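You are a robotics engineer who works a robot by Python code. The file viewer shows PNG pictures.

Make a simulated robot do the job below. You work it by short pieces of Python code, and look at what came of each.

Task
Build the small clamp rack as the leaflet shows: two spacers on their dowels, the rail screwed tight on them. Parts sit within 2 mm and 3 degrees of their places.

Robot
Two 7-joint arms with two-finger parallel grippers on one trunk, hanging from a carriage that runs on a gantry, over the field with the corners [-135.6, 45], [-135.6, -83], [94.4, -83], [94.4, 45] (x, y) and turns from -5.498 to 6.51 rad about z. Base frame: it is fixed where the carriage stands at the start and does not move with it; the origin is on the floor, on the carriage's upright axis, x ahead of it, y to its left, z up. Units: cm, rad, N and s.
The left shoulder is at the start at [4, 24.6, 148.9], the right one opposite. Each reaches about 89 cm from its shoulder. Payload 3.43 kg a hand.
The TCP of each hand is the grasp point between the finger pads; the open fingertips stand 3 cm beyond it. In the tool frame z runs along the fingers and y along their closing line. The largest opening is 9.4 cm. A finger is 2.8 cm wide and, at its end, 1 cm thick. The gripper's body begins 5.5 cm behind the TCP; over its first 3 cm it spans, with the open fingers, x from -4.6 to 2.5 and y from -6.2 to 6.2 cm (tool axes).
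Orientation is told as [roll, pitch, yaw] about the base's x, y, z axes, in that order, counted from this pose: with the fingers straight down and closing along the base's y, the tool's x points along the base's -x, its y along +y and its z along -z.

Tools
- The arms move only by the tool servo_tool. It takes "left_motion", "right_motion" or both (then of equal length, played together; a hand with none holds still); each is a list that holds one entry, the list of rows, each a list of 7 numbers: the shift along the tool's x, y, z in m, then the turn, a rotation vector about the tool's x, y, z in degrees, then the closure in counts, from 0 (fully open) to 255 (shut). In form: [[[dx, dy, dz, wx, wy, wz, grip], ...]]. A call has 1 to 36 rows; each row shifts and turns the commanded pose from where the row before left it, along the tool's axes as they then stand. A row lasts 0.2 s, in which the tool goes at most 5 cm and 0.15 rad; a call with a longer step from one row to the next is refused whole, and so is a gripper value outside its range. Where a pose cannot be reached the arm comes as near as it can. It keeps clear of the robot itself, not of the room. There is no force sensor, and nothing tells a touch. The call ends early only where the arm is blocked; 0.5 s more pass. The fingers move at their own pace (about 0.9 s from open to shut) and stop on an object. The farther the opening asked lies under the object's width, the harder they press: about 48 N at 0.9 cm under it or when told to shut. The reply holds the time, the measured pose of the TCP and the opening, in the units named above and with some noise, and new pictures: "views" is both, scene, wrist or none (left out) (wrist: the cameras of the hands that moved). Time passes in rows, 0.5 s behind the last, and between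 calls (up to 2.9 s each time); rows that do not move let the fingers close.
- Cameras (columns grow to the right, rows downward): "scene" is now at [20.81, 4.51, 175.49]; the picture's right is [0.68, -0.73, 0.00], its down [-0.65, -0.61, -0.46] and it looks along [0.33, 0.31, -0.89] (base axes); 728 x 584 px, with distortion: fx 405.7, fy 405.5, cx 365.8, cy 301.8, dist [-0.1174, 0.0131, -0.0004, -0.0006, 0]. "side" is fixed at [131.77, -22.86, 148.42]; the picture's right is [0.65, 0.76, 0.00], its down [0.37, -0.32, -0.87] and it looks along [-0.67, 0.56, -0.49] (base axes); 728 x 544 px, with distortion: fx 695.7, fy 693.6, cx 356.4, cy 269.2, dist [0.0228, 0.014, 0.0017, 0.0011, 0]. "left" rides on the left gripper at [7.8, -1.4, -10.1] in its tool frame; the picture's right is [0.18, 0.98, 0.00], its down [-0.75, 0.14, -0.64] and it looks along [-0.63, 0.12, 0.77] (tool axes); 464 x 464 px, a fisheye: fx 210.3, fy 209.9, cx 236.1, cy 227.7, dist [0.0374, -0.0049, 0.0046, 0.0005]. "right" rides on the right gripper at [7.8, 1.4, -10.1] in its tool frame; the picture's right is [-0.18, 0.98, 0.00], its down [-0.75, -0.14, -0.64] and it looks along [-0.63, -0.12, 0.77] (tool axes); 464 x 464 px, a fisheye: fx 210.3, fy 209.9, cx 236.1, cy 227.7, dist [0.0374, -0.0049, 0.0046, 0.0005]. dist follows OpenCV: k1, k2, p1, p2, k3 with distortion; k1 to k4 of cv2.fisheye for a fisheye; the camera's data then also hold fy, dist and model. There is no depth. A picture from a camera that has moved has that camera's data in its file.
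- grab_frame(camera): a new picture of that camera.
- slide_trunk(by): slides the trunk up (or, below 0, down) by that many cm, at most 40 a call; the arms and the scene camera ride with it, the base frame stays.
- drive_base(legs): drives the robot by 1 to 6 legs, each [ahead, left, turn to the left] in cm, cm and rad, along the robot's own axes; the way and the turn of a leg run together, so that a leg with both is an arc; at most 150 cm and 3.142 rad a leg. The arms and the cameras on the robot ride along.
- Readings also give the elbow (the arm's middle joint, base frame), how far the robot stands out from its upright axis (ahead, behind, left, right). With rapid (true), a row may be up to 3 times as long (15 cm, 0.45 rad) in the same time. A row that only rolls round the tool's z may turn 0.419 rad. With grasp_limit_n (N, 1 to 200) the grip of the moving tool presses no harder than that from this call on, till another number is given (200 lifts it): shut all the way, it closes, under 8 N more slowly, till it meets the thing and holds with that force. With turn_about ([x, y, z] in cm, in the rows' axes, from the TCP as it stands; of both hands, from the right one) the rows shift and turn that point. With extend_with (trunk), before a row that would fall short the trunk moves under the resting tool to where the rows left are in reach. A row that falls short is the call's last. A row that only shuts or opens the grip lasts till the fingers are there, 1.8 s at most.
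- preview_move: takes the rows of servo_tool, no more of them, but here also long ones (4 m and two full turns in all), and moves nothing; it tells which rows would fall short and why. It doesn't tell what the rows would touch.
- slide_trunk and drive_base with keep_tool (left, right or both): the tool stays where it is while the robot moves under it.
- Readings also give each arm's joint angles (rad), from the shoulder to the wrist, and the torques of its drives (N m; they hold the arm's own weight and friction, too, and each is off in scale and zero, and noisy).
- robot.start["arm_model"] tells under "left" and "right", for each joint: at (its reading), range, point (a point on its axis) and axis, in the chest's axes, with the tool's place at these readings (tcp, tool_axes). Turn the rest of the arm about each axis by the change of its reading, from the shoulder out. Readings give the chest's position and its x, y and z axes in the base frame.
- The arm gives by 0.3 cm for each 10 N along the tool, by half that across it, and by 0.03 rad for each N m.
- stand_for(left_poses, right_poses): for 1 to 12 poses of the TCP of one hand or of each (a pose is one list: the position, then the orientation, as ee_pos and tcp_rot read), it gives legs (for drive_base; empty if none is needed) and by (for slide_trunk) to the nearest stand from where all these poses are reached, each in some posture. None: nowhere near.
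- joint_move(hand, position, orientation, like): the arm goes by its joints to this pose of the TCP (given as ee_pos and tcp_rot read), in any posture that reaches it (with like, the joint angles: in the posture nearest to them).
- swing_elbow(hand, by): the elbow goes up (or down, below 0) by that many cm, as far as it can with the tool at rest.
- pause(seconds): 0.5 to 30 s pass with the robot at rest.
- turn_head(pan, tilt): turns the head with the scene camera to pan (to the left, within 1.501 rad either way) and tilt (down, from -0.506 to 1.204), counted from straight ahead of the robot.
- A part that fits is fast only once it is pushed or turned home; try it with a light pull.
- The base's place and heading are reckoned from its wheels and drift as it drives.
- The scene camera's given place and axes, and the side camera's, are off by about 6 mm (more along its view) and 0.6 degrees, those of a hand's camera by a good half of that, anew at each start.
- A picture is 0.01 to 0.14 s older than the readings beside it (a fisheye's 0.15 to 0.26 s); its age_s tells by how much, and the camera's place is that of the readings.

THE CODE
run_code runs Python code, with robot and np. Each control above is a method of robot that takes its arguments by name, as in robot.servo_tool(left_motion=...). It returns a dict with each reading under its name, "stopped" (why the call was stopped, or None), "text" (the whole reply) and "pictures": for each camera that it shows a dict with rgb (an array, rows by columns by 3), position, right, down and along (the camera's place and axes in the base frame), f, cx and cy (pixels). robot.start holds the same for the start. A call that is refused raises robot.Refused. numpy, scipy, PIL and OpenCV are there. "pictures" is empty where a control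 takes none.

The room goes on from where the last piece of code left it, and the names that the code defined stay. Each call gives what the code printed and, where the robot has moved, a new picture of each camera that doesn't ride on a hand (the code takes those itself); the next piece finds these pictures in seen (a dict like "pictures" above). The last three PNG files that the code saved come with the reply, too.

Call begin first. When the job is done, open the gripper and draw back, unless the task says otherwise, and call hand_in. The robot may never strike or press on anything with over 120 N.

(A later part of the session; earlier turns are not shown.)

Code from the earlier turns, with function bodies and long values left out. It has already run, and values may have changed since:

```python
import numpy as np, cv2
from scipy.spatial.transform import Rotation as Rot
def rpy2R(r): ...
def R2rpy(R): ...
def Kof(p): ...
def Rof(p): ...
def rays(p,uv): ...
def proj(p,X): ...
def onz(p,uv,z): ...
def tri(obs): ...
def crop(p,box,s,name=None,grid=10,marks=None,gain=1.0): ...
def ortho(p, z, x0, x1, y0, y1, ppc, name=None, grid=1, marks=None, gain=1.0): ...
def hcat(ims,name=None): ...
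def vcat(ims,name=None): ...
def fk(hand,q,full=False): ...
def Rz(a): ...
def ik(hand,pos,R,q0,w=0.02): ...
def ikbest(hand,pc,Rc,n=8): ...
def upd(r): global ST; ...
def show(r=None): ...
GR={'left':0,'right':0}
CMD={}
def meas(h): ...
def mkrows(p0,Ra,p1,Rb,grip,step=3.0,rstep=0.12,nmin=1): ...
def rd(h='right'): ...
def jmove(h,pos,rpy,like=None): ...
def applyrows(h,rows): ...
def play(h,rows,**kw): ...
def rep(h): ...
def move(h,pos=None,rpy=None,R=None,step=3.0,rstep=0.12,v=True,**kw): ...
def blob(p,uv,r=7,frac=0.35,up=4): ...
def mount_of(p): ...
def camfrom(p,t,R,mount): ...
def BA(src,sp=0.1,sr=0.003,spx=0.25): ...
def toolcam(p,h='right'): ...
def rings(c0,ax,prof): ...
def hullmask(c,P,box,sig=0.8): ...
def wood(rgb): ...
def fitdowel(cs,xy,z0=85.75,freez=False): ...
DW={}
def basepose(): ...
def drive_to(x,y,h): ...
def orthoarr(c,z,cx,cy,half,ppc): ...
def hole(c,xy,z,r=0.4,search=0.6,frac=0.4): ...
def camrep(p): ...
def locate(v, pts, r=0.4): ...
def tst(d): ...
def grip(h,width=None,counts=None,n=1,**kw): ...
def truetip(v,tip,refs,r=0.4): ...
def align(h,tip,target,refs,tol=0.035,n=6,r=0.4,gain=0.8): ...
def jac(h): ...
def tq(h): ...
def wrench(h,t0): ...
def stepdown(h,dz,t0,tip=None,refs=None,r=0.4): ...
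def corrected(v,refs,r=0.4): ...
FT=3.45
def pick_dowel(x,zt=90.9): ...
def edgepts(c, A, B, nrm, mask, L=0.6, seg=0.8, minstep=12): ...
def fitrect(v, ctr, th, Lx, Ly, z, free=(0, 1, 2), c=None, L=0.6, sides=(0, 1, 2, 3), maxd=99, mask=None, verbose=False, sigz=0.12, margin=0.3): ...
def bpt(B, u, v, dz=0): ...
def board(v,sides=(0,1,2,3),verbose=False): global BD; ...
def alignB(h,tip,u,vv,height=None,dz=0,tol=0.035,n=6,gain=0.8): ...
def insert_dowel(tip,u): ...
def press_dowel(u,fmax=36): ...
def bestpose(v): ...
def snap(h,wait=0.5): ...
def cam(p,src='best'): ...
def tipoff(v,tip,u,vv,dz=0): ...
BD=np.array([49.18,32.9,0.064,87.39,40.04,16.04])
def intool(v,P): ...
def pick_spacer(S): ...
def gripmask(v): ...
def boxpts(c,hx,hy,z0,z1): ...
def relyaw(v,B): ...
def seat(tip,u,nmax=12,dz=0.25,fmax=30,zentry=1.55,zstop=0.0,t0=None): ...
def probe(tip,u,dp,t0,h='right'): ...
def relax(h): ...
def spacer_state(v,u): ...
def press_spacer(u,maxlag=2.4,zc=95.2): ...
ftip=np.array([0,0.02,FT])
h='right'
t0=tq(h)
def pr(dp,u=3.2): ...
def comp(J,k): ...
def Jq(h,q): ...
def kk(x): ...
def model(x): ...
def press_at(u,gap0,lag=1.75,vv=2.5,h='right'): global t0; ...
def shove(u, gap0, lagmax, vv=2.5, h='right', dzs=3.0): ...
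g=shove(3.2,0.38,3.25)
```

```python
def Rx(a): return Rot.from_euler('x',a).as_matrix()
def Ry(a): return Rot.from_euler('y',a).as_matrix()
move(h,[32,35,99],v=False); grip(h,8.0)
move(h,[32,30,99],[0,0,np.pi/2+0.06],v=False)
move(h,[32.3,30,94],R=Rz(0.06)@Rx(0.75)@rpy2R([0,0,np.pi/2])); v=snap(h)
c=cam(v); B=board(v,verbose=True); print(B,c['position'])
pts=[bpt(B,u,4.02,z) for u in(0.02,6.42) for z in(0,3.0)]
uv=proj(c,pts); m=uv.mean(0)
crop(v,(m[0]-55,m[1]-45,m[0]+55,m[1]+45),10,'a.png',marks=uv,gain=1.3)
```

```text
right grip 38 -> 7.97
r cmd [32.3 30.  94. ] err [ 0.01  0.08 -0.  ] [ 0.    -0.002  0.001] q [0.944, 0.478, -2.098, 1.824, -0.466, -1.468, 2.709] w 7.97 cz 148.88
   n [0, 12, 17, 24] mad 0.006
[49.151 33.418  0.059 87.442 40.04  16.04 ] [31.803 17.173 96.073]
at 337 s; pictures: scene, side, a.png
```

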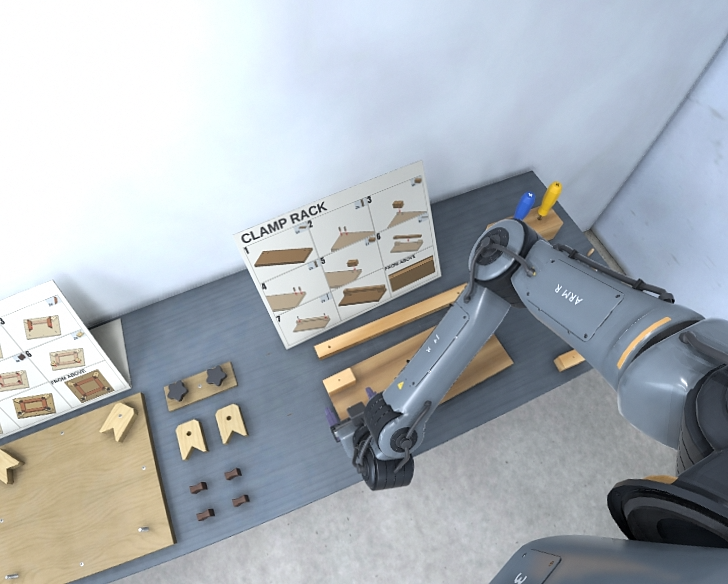

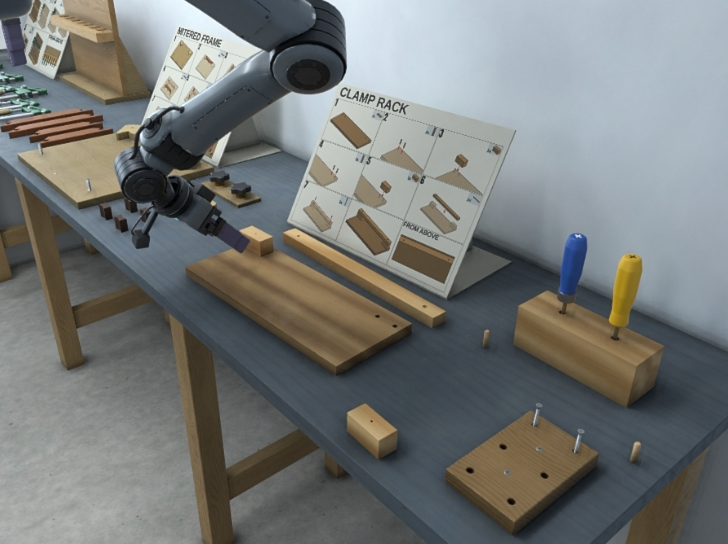

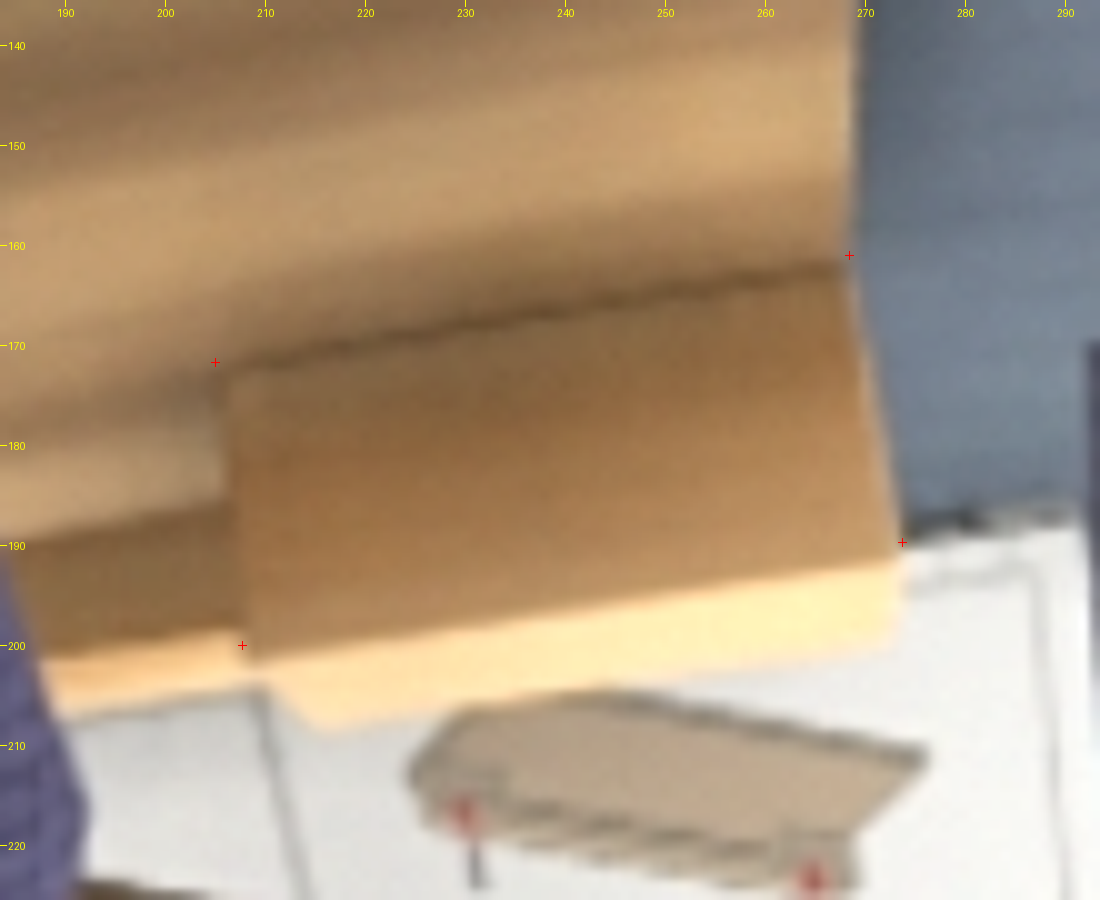

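```python
BD=np.array([49.15,33.0,0.059,87.36,40.04,16.04])
def boardcam(v,B):
    # camera expressed in the board frame: x=u from left end, y=-v (back edge 0), z=0 on top
    c=dict(cam(v)); Rb=Rz(B[2]); O=bpt(B,0.02,0.02)
    c['position']=Rb.T@(c['position']-O)
    for k in('right','down','along'): c[k]=Rb.T@c[k]
    return c
def pilot_height(u,sgn=1,ztop=3.2,r=0.15,zt=95.8):
    obs=[]
    for du,yaw in((-5.5*sgn,0),(3.5*sgn,0)):
        P=bpt(BD,u+du,3.0); move(h,[P[0],P[1],zt],[0,0,(np.pi if sgn>0 else 2*np.pi)+BD[2]],v=False); v=snap(h); B=board(v,verbose=True); c=boardcam(v,B)
        q=hole(c,(u,-2.5),ztop,r=r); obs.append((c,proj(c,[q[0],q[1],ztop])[0])); print('   ',B,q)
    X,e=tri(obs); print('pilot in board frame',X,e); return X
move(h,[32,32,99],[0,0,np.pi/2+0.06],v=False); move(h,[32,35,99],[0,0,np.pi+0.06],v=False)
pilot_height(3.2)
```

```text
n [0, 9, 15, 10] mad 0.004
    [49.188 33.051  0.059 87.383 40.04  16.04 ] [ 3.151 -2.496  0.335]
   n [0, 22, 4, 20] mad 0.004
    [49.12  32.997  0.058 87.33  40.04  16.04 ] [ 3.161 -2.531  0.347]
pilot in board frame [ 3.15  -2.512  3.187] [0.24, 0.19]
at 345 s; pictures: scene, side
```

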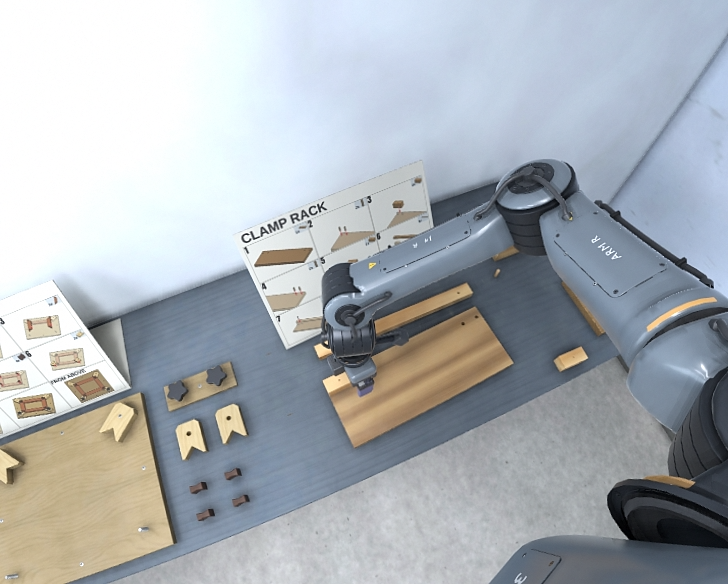

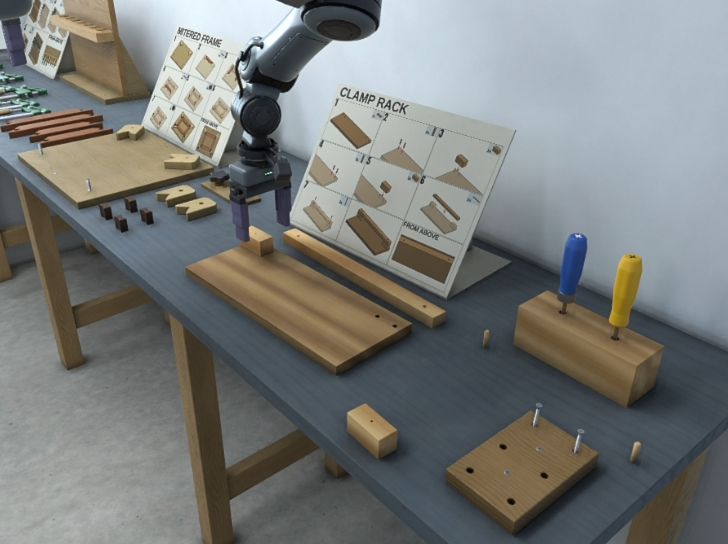

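```python
grip(h,counts=255)
g=shove(3.2,0.3,3.65)
grip(h,8.0)
pilot_height(3.2,ztop=3.05)
```

```text
right grip 255 -> 0.0
before: gap [ 0.055 -0.198  0.226] F [ -6.4  13.6 -49.5] err [-0.14 -0.08  1.7 ]
stopped: stopped in row 1 (right hand): the arm was blocked; the commanded pose is now the measured one pos [31.94, 37.34, 94.11] F [ 1.1 -1.2 -0.3] w 0.0
after: gap [-0.092 -0.237  0.212] z 94.08530609664498
right grip 38 -> 8.02
   n [0, 9, 15, 10] mad 0.003
    [49.103 33.072  0.057 87.373 40.04  16.04 ] [ 3.136 -2.466  0.347]
   n [0, 21, 4, 20] mad 0.004
    [49.066 33.007  0.056 87.303 40.04  16.04 ] [ 3.053 -2.502  0.346]
pilot in board frame [ 3.161 -2.501  3.195] [0.25, 0.19]
at 358 s; pictures: scene, side
```

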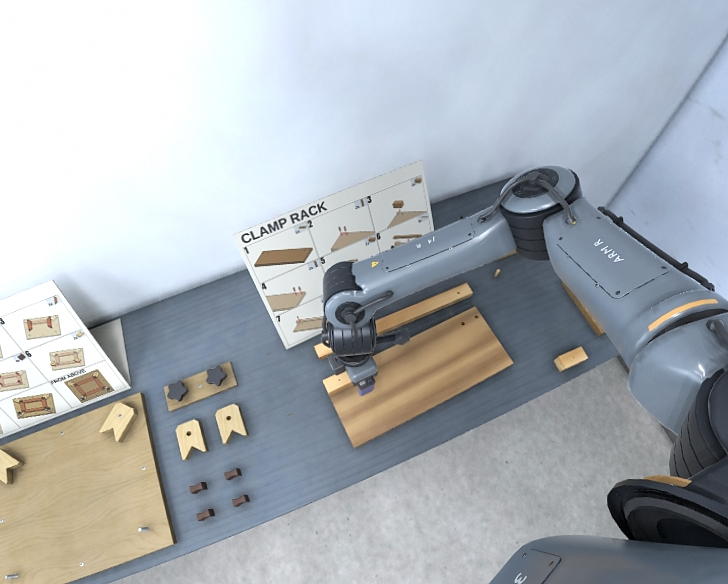

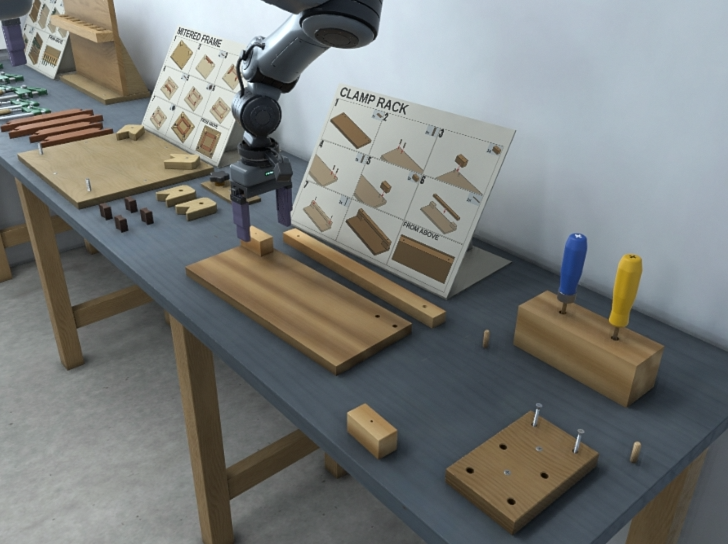

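```python
move(h,[36,35,100],v=False); move(h,[74,24,100],[0,0,np.pi],v=False)
SV=[]
for p_,R_ in(([78,21.8,95],rpy2R([0,0,np.pi])),([86,21.8,95],rpy2R([0,0,np.pi])),([87.5,21.8,95],Ry(0.45)@rpy2R([0,0,np.pi]))):
    move(h,p_,R=R_); SV.append(snap(h))
ims=[]
for v in SV:
    S=fitrect(v,(82.6,21.5),-0.04,6.38,3.01,88.73,free=(0,1,2,3),L=0.5,sigz=0.1,verbose=True); print(S)
    Sx=np.r_[S[:4],6.4,3.0]
    pts=[bpt(Sx,6.4,y,z) for y in(0,3) for z in(0,-3.0,-3.2)]
    uv=proj(cam(v),pts); m=uv.mean(0); ims.append(crop(v,(m[0]-27,m[1]-27,m[0]+27,m[1]+27),12,marks=uv,gain=1.7))
hcat(ims[1:],'a.png')
```

```text
r cmd [78.  21.8 95. ] err [ 0.   -0.24 -0.33] [-0.004  0.001  0.   ] q [0.77, 1.676, -2.011, 1.885, -0.344, -0.22, 0.377] w 8.02 cz 148.47
r cmd [86.  21.8 95. ] err [ 0.06 -0.12  0.03] [-0.004  0.001  0.   ] q [0.721, 1.712, -2.021, 1.702, -0.278, -0.017, 0.288] w 8.02 cz 148.47
r cmd [87.5 21.8 95. ] err [ 0.03 -0.01 -0.05] [0.002 0.001 0.002] q [0.656, 1.604, -2.18, 1.347, 0.124, 0.672, 0.393] w 8.02 cz 148.48
   n [3, 7, 3, 7] mad 0.006
[82.514 21.513 -0.043 88.74   6.38   3.01 ]
   n [3, 7, 3, 7] mad 0.005
[82.496 21.528 -0.042 88.661  6.38   3.01 ]
   n [0, 7, 0, 7] mad 0.005
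[82.602 21.546 -0.042 88.767  6.38   3.01 ]
at 367 s; pictures: scene, side, a.png
```

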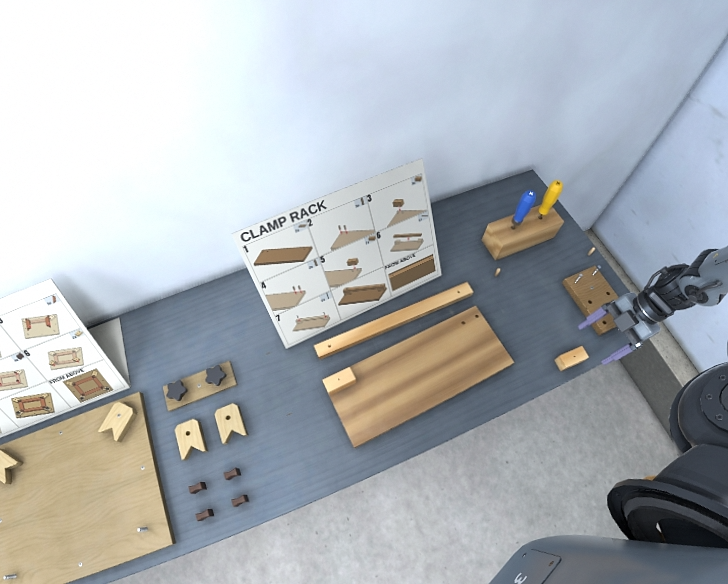

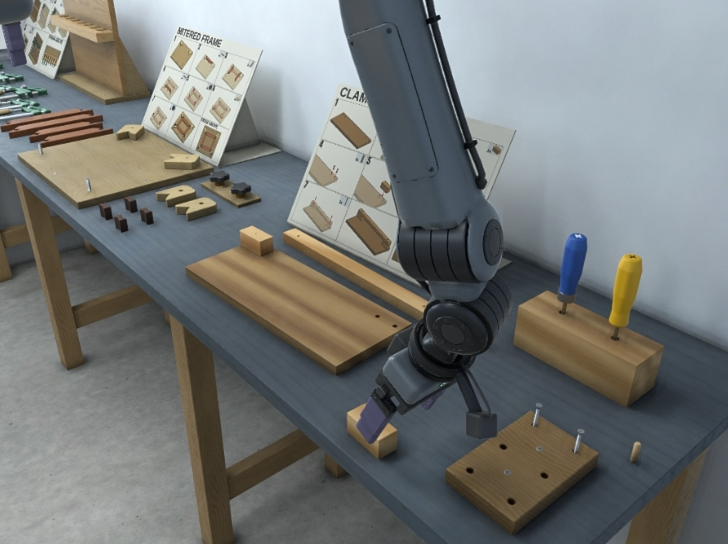

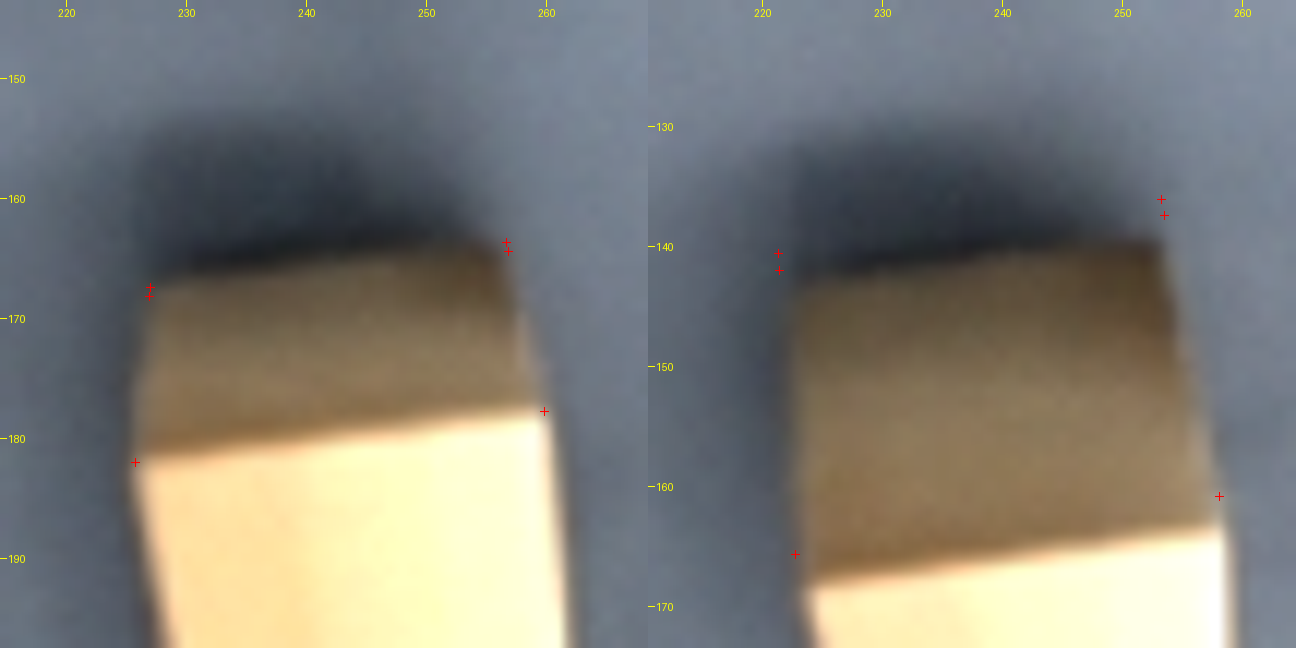

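```python
move(h,[84,24,100],[0,0,np.pi],v=False); move(h,[76,40,100],v=False); grip(h,3.0)
move(h,[78.5,48.1,99],[0,0,np.pi]); v0=snap(h)
crop(v0,(0,0,464,300),3,'b.png',grid=20)
print(fitdowel([cam(v0)],DW['d1'][:2],85.7))
ortho(cam(v0),85.55,70,95,40,60,40,'c.png')
```

```text
right grip 174 -> 3.05
r cmd [78.5 48.1 99. ] err [-0.05  0.09 -0.09] [-0.002  0.002 -0.003] q [0.958, 1.297, -1.573, 1.183, -0.962, 0.068, 0.255] w 3.05 cz 148.72
(array([78.515, 48.206, 85.7  ]), np.float64(0.0682067060522383))
at 372 s; pictures: scene, side, b.png, c.png
```

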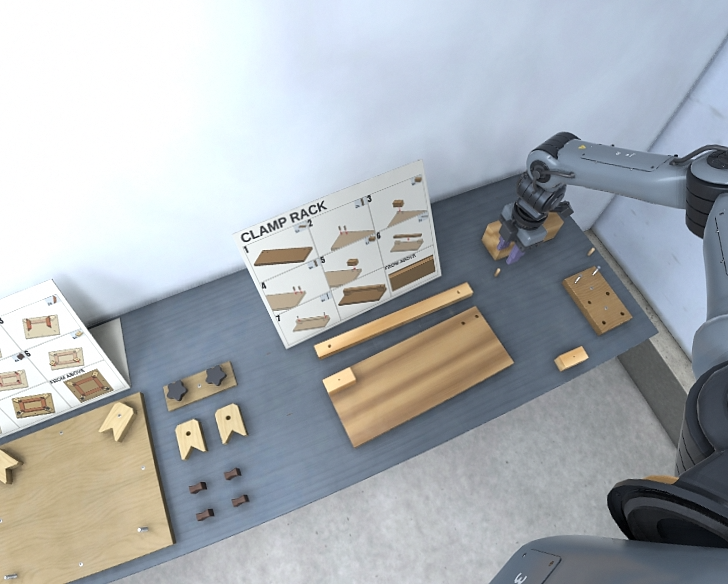

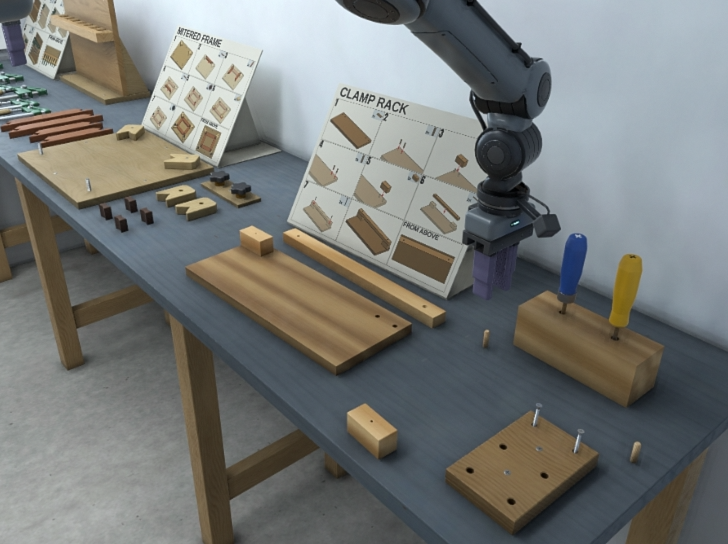

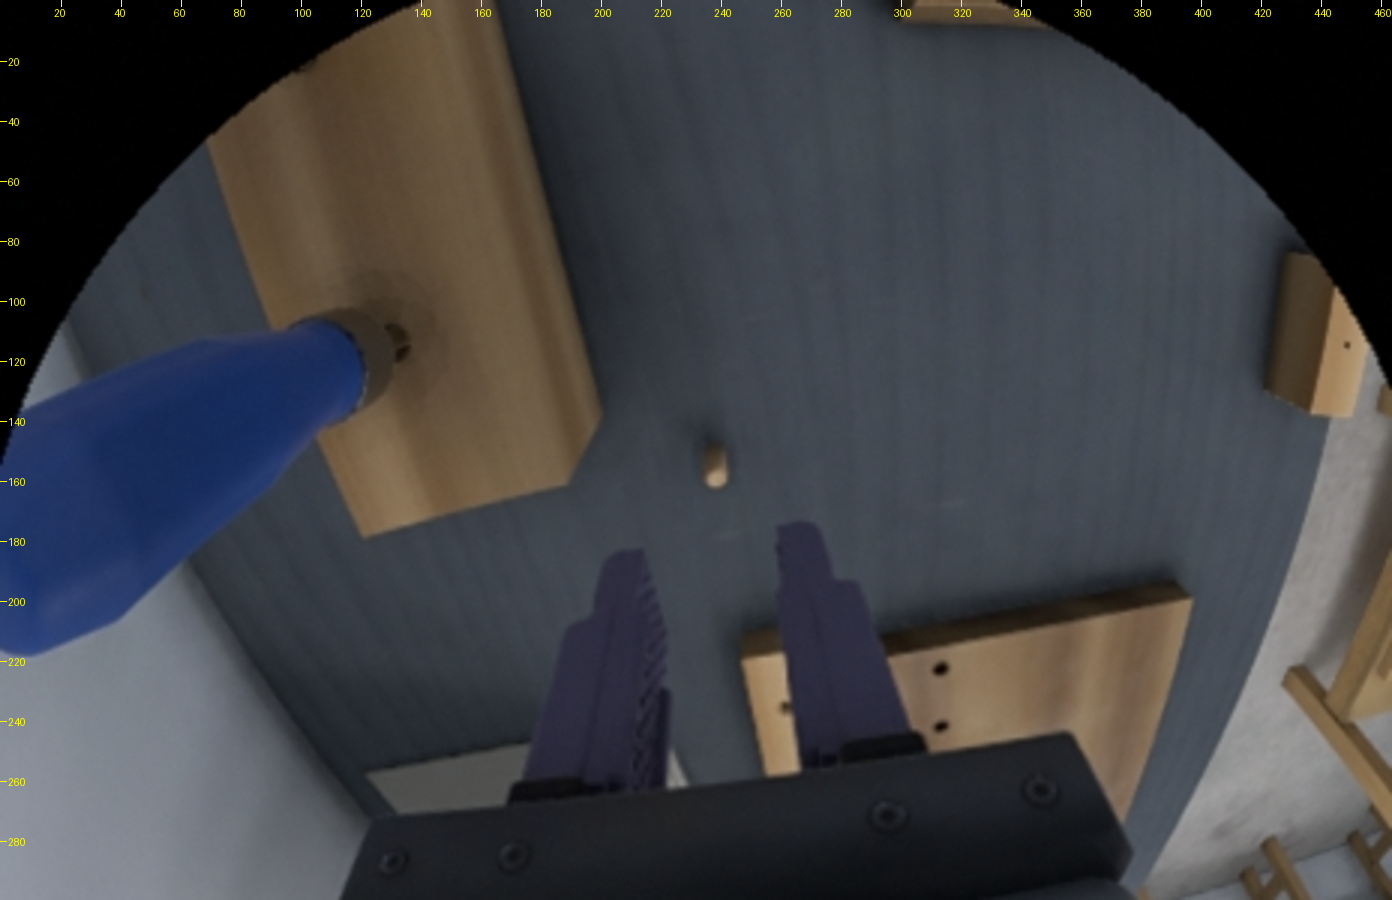

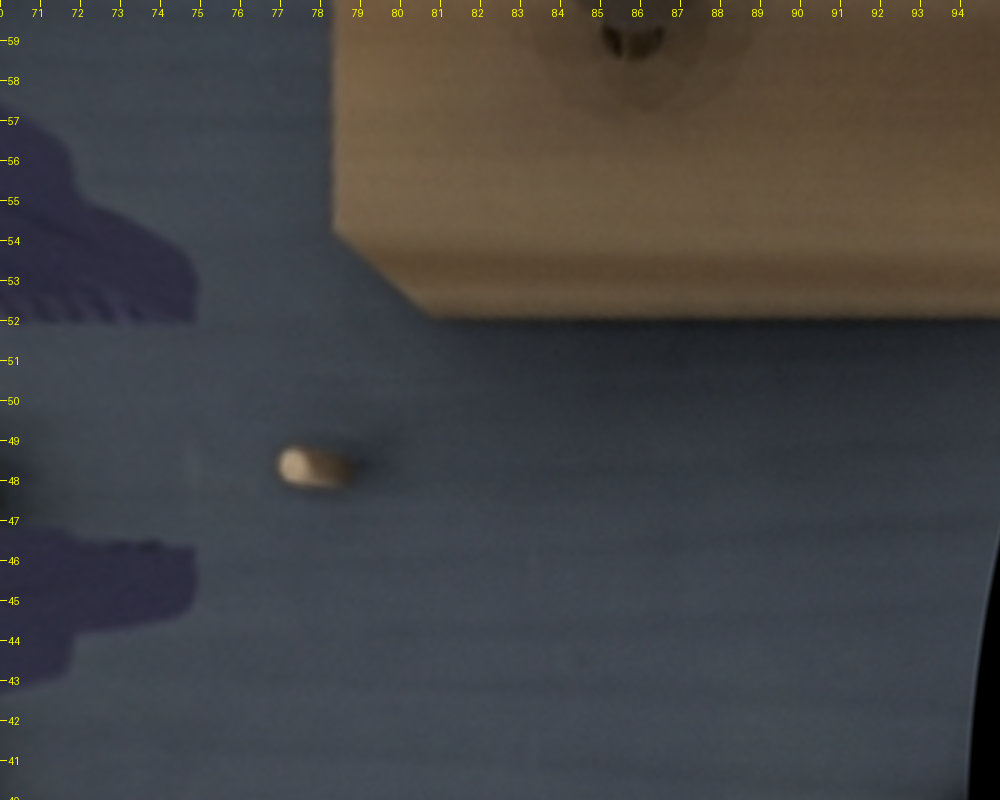

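```python
def pick_dowel(x,zt=90.9):
    h='right'; R=CMD[h][1]
    move(h,[x[0],x[1],zt+3.5],step=1.5,v=False); v2=snap(h); x,e=fitdowel([cam(v2)],x[:2],85.7)
    move(h,[x[0],x[1],zt],step=1.5); v2=snap(h)
    for i in range(4):
        x,e=fitdowel([cam(v2)],x[:2],85.7); it=intool(v2,x); print('dowel',x,'in tool',it)
        if abs(it[1]-0.03)<0.06 or i==3: break
        move(h,CMD[h][0]+R@np.array([it[0],it[1]-0.03,0])*0.7,v=False); v2=snap(h)
    grip(h,1.5); grip(h,counts=255,grasp_limit_n=200); v3=snap(h)
    move(h,CMD[h][0]+[0,0,6],step=1.5); v4=snap(h)
    tip=np.array([it[0],0.02,it[2]]); tc=toolcam(v4)
    hcat([crop(v,(210,160,270,230),10,marks=proj(tc,[tip,tip-[0,0,3]]),gain=1.5) for v in (v2,v3,v4)],'a.png')
    return tip
tip=pick_dowel(np.array([78.515,48.206])); print(tip)
```

```text
r cmd [78.679 48.193 90.9  ] err [-0.029  0.047 -0.07 ] [ 0.    -0.    -0.003] q [0.827, 1.107, -1.6, 0.908, -0.813, 0.148, 0.211] w 3.05 cz 148.71
dowel [78.59  48.195 85.7  ] in tool [-0.025  0.083  5.208]
right grip 214 -> 1.57
right grip 255 -> 0.61
r cmd [78.679 48.193 96.9  ] err [-0.149  0.027  0.18 ] [ 0.001 -0.    -0.003] q [0.906, 1.26, -1.55, 1.129, -0.929, 0.073, 0.239] w 0.61 cz 148.71
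[-0.025  0.02   5.208]
at 379 s; pictures: scene, side, a.png
```

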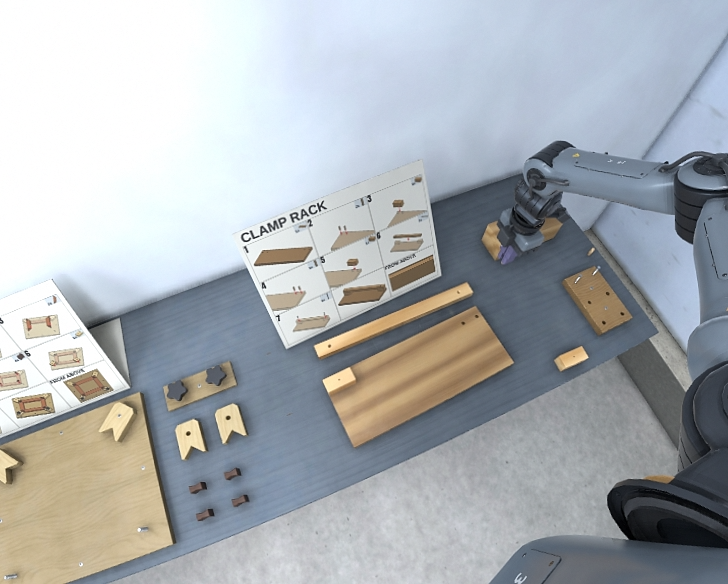

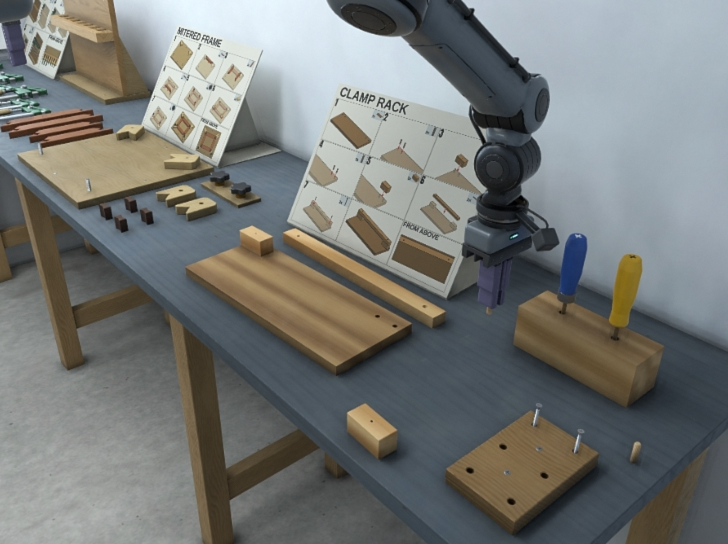

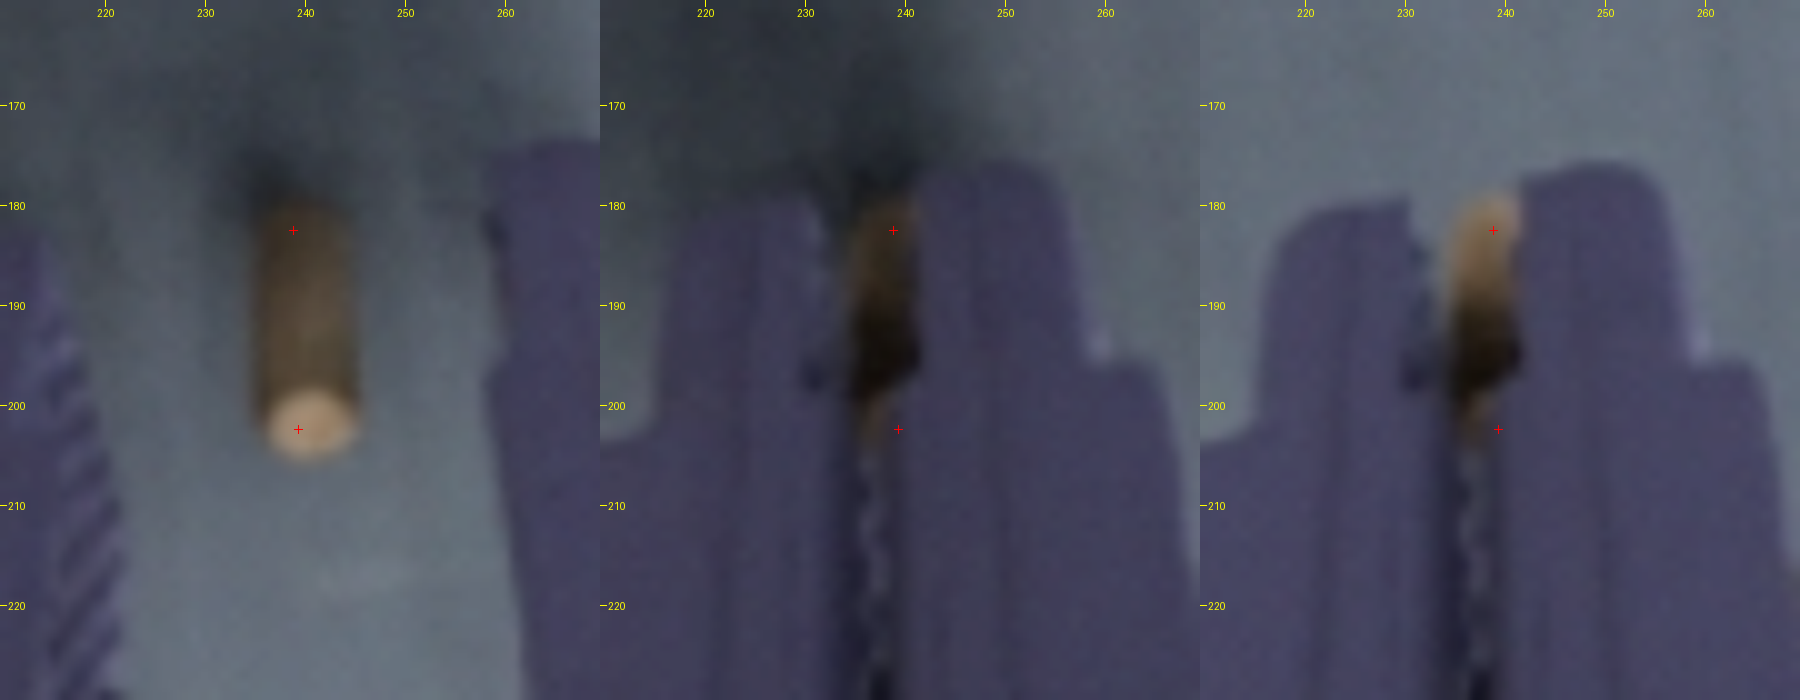

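```python
move(h,[74,40,98],v=False)
P=bpt(BD,38.72,2.52); move(h,[P[0],P[1],98],[0,0,1.5*np.pi],v=False); move(h,[P[0],P[1],95],[0,0,2*np.pi+BD[2]]); v=snap(h)
B=board(v,verbose=True); c=boardcam(v,B); print(B,hole(c,(38.7,-2.5),0),hole(c,(34.9,-2.5),0))
crop(v,(100,60,380,280),4,'a.png',grid=20)
```

```text
r cmd [67.426 39.554 95.   ] err [-0.176 -0.004 -0.02 ] [ 0.001 -0.002 -0.003] q [1.021, 1.321, -1.82, 1.635, -0.792, -0.178, -2.592] w 0.61 cz 148.39
   n [10, 18, 0, 19] mad 0.002
[49.201 33.043  0.06  87.355 40.04  16.04 ] [38.707 -2.487  0.83 ] [34.89  -2.493  0.817]
at 387 s; pictures: scene, side, a.png
```

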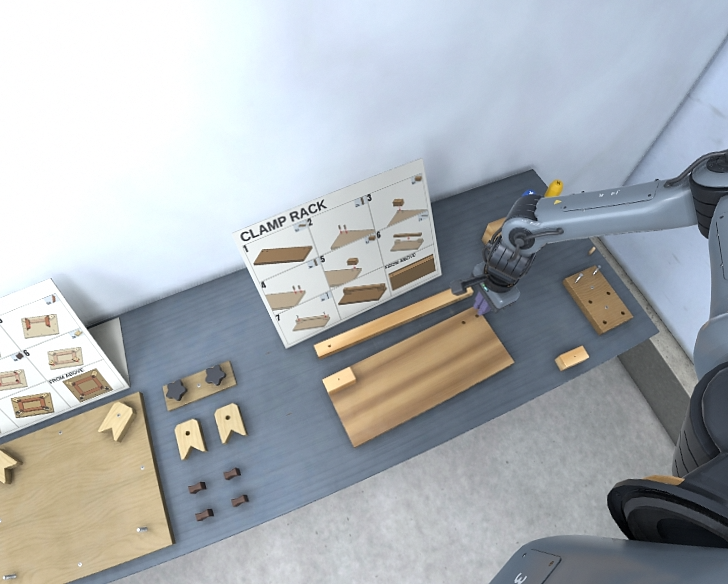

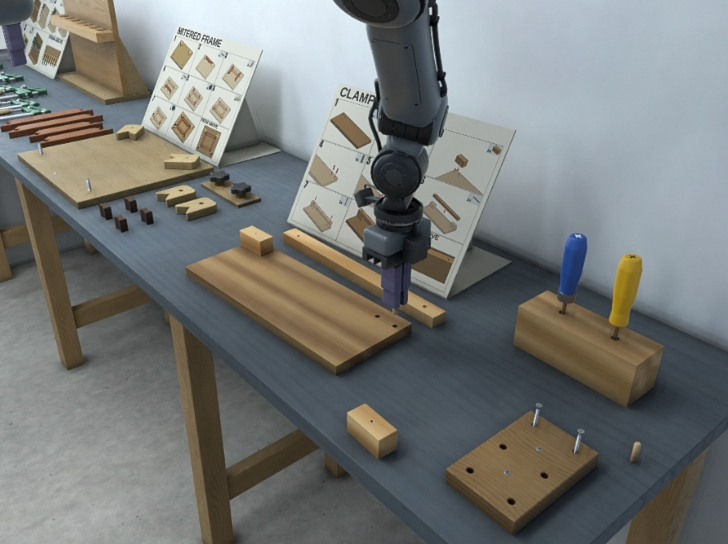

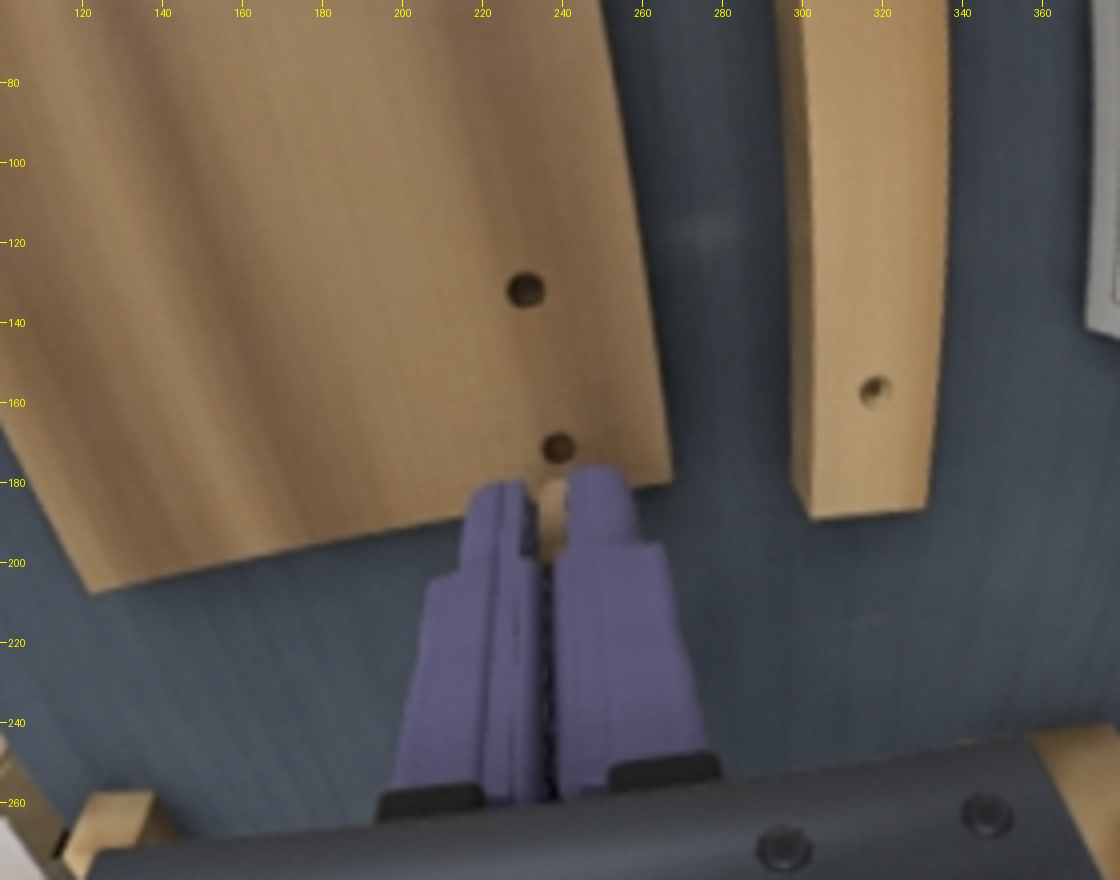

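```python
def alignB(h,tip,u,vv,height=None,dz=0,tol=0.045,n=6):
    for i in range(n):
        v=snap(h); d,B=tipoff(v,tip,u,vv,dz); print('  off',d,'th %.4f'%B[2])
        ez=0 if height is None else d[2]-height; e=np.hypot(*d[:2])
        if e<tol and abs(ez)<0.15: break
        if i<n-1: move(h,CMD[h][0]-np.r_[d[:2]*(0.5 if e<0.12 else 0.85),ez if abs(ez)>0.1 else 0],v=False,step=1.0)
    return v,d
def insert_dowel(tip,u):
    h='right'
    alignB(h,tip,u,2.5,tol=0.1)
    v,d=alignB(h,tip,u,2.5,height=0.45); t0=tq(h); ims=[crop(v,(220,160,260,230),5,gain=1.6)]
    for i in range(8):
        move(h,CMD[h][0]-np.r_[0.4*d[:2] if d[2]>0.15 else [0,0],0.25],v=False); v=snap(h); w=wrench(h,t0)
        d,B=tipoff(v,tip,u,2.5); print('     off',d,'F',np.round(w[:3],1)); ims.append(crop(v,(220,160,260,230),5,gain=1.6))
        if d[2]<-1.0 or w[2]<-22 or (d[2]>-0.05 and w[2]<-10): break
    hcat(ims,'a.png'); return d
d=insert_dowel(np.array([0,0.03,5.22]),38.7)
```

```text
off [-0.158 -0.039  2.394] th 0.0606
  off [-0.034  0.017  2.396] th 0.0606
  off [-0.029  0.014  2.396] th 0.0605
  off [0.139 0.076 0.441] th 0.0611
  off [-0.063 -0.007  0.453] th 0.0604
  off [-0.061 -0.001  0.454] th 0.0602
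  off [-0.057 -0.003  0.454] th 0.0605
  off [ 0.    -0.037  0.513] th 0.0605
     off [-0.013 -0.037  0.291] F [ 0.4 -1.4  1.1]
     off [-0.017 -0.052 -0.011] F [ 0.2 -0.5  1.5]
     off [-0.087  0.017 -0.134] F [ 1.4 -0.8 -2.4]
     off [-0.135  0.026 -0.244] F [ 1.7 -0.4 -5.1]
     off [-0.136  0.03  -0.393] F [ 3.   0.3 -8.4]
     off [-0.138  0.034 -0.545] F [  4.4   1.5 -12.5]
     off [-0.127  0.035 -0.671] F [  3.3   1.5 -15. ]
     off [-0.127  0.036 -0.814] F [  2.6   1.7 -17. ]
at 402 s; pictures: scene, side, a.png
```

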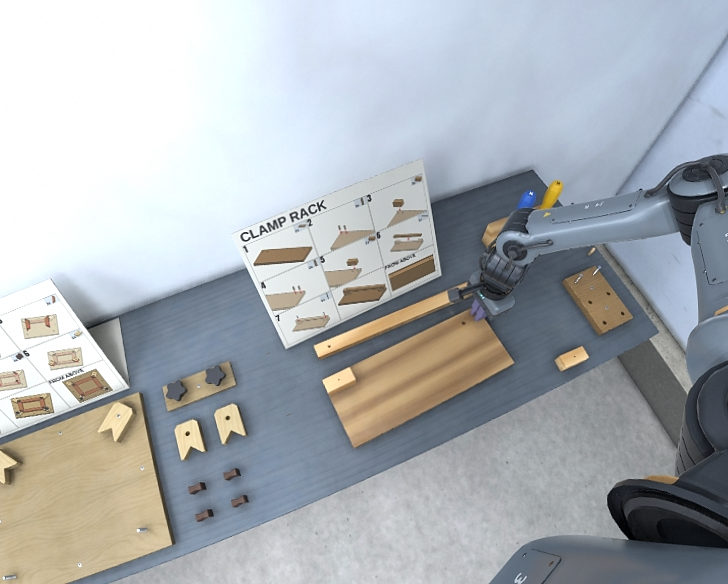

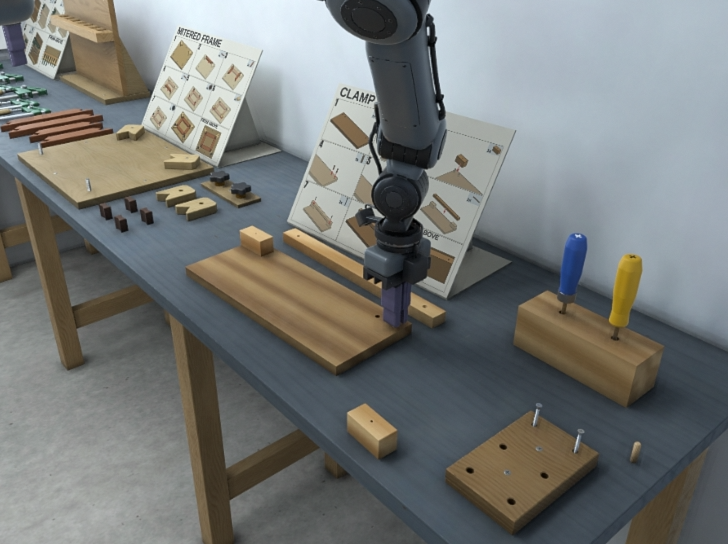

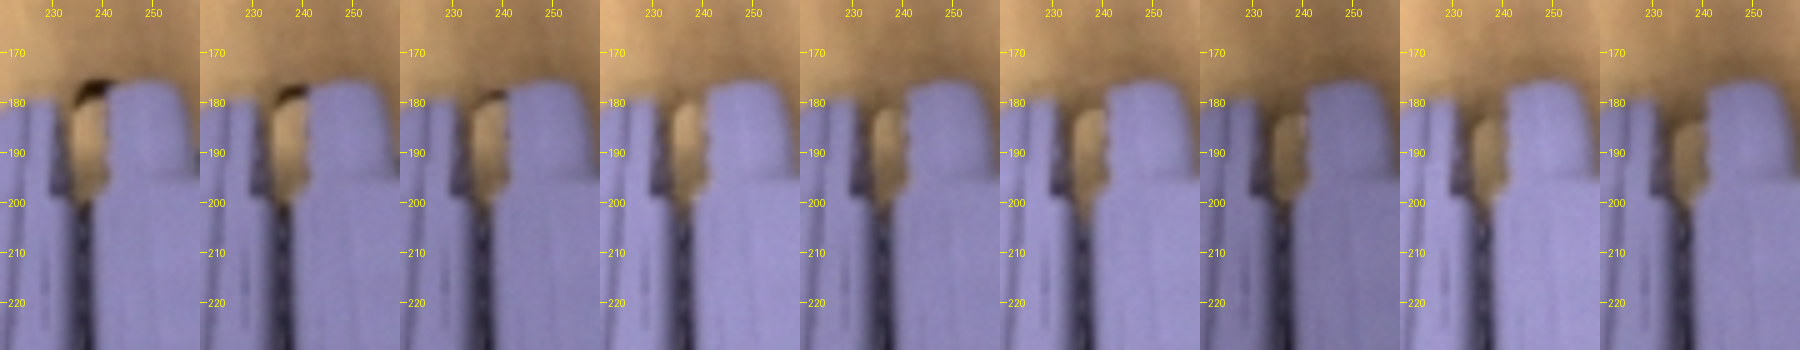

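```python
def press_dowel(u,fmax=36):
    h='right'; ftip=np.array([0,0.02,FT])
    relax(h)
    grip(h,3.0); move(h,[CMD[h][0][0],CMD[h][0][1],94.0],v=False); va=snap(h)
    B=board(va); a=crop(va,(205,150,275,220),8,gain=1.2,marks=proj(cam(va),[bpt(B,u+0.02,2.52,k) for k in(0,1,1.5,2,2.5,3)]))
    grip(h,counts=255); alignB(h,ftip,u,2.5,tol=0.1,n=3); t0=tq(h)
    move(h,[CMD[h][0][0],CMD[h][0][1],93.1],v=False)
    for i in range(10):
        move(h,CMD[h][0]-[0,0,0.33],v=False); v=snap(h); w=wrench(h,t0); d,B=tipoff(v,ftip,u,2.5); lag=v['best'][0][2]-CMD[h][0][2]
        print('     fingertip over board',d,'F',np.round(w[:3],1),'lag %.2f'%lag)
        if w[2]<-fmax or lag>1.45: break
    move(h,[CMD[h][0][0],CMD[h][0][1],94.0],step=1.0,v=False); grip(h,3.0); va=snap(h)
    B=board(va); b=crop(va,(205,150,275,220),8,gain=1.2,marks=proj(cam(va),[bpt(B,u+0.02,2.52,k) for k in(0,1,1.5,2,2.5,3)]))
    hcat([a,b],'b.png')
press_dowel(38.7)
```

```text
right grip 174 -> 2.99
right grip 255 -> 0.0
  off [-0.04  -0.106  3.219] th 0.0550
  off [-0.004 -0.008  3.211] th 0.0546
     fingertip over board [-0.001 -0.058  1.958] F [ 0.6 -1.4  2.8] lag -0.00
     fingertip over board [ 0.002 -0.032  1.927] F [ 0.9  0.5 -5.1] lag 0.29
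     fingertip over board [ 0.001 -0.03   1.919] F [  0.6   0.9 -11.6] lag 0.61
     fingertip over board [-0.002 -0.038  1.82 ] F [  0.2   4.7 -20.5] lag 0.90
     fingertip over board [ 0.008 -0.033  1.78 ] F [  0.9   6.4 -28.3] lag 1.20
     fingertip over board [ 0.006 -0.028  1.761] F [  1.5   9.1 -37.3] lag 1.51
right grip 174 -> 3.0
at 417 s; pictures: scene, side, b.png
```

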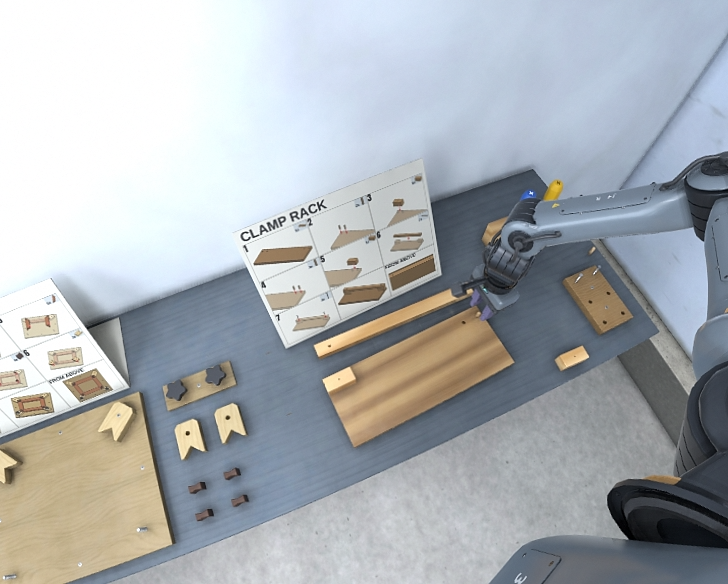

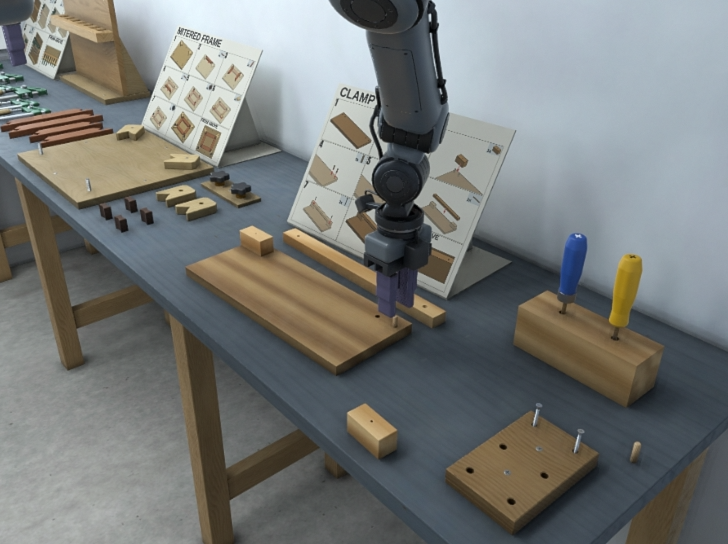

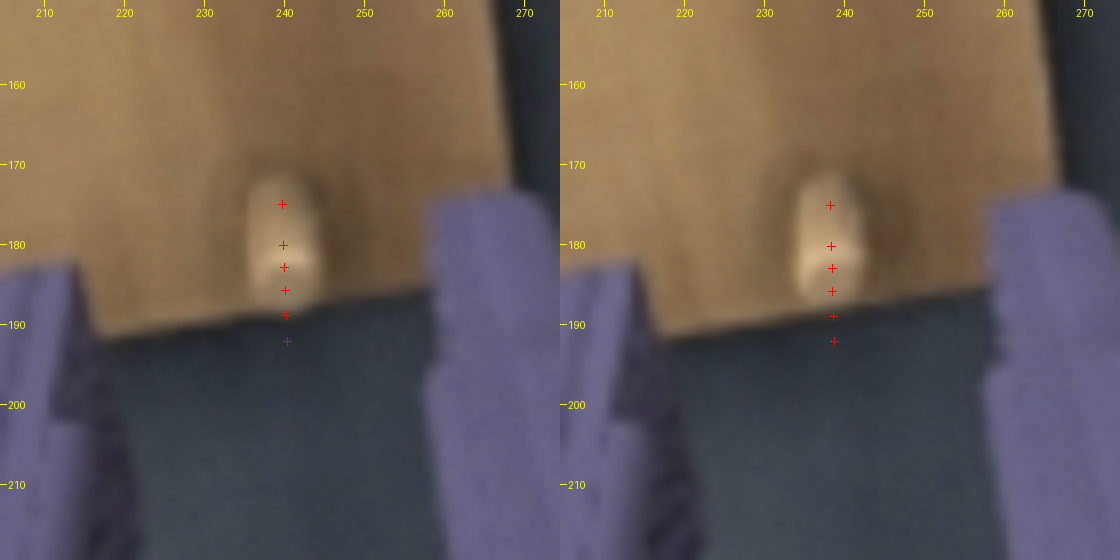

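```python
move(h,[67,37,101],v=False); move(h,[55,33,106],[0,0,1.5*np.pi],v=False); move(h,[50,33,106],[0,0,np.pi+0.3])
drive_to(51,-1,1.571)
jmove(h,[85,35,104],[0,0,np.pi]); rep(h)
upd(robot.turn_head(pan=-0.45,tilt=1.1))
move(h,[103,40,100],v=False); move(h,[105.7,43.7,98]); v0=snap(h)
x,e=fitdowel([cam(v0)],DW['d4'][:2],85.55); print(x,e)
crop(v0,(100,60,380,280),4,'a.png',grid=20,marks=proj(cam(v0),[x,x+[0,0,3]]))
```

```text
r cmd [ 50.  33. 106.] err [-0.04  0.09  0.06] [-0.002  0.     0.002] q [1.087, 1.175, -1.578, 2.145, -1.276, -0.396, 0.955] w 3.0 cz 148.48
drive None [51.1, -1.86, 1.565] [50.92, -1.24, 148.53]
r cmd [ 85.  35. 104.] err [-0.01 -0.12  0.02] [-0.002  0.    -0.003] q [1.082, 1.133, -1.567, 1.943, -1.227, -0.344, 0.742] w 3.0 cz 148.53
r cmd [105.7  43.7  98. ] err [-0.03 -0.26  0.1 ] [-0.002  0.001 -0.003] q [1.047, 1.058, -1.562, 1.101, -1.059, -0.024, 0.03] w 3.0 cz 148.53
[105.677  43.612  85.55 ] 0.08422233315027275
at 432 s; pictures: scene, side, a.png
```

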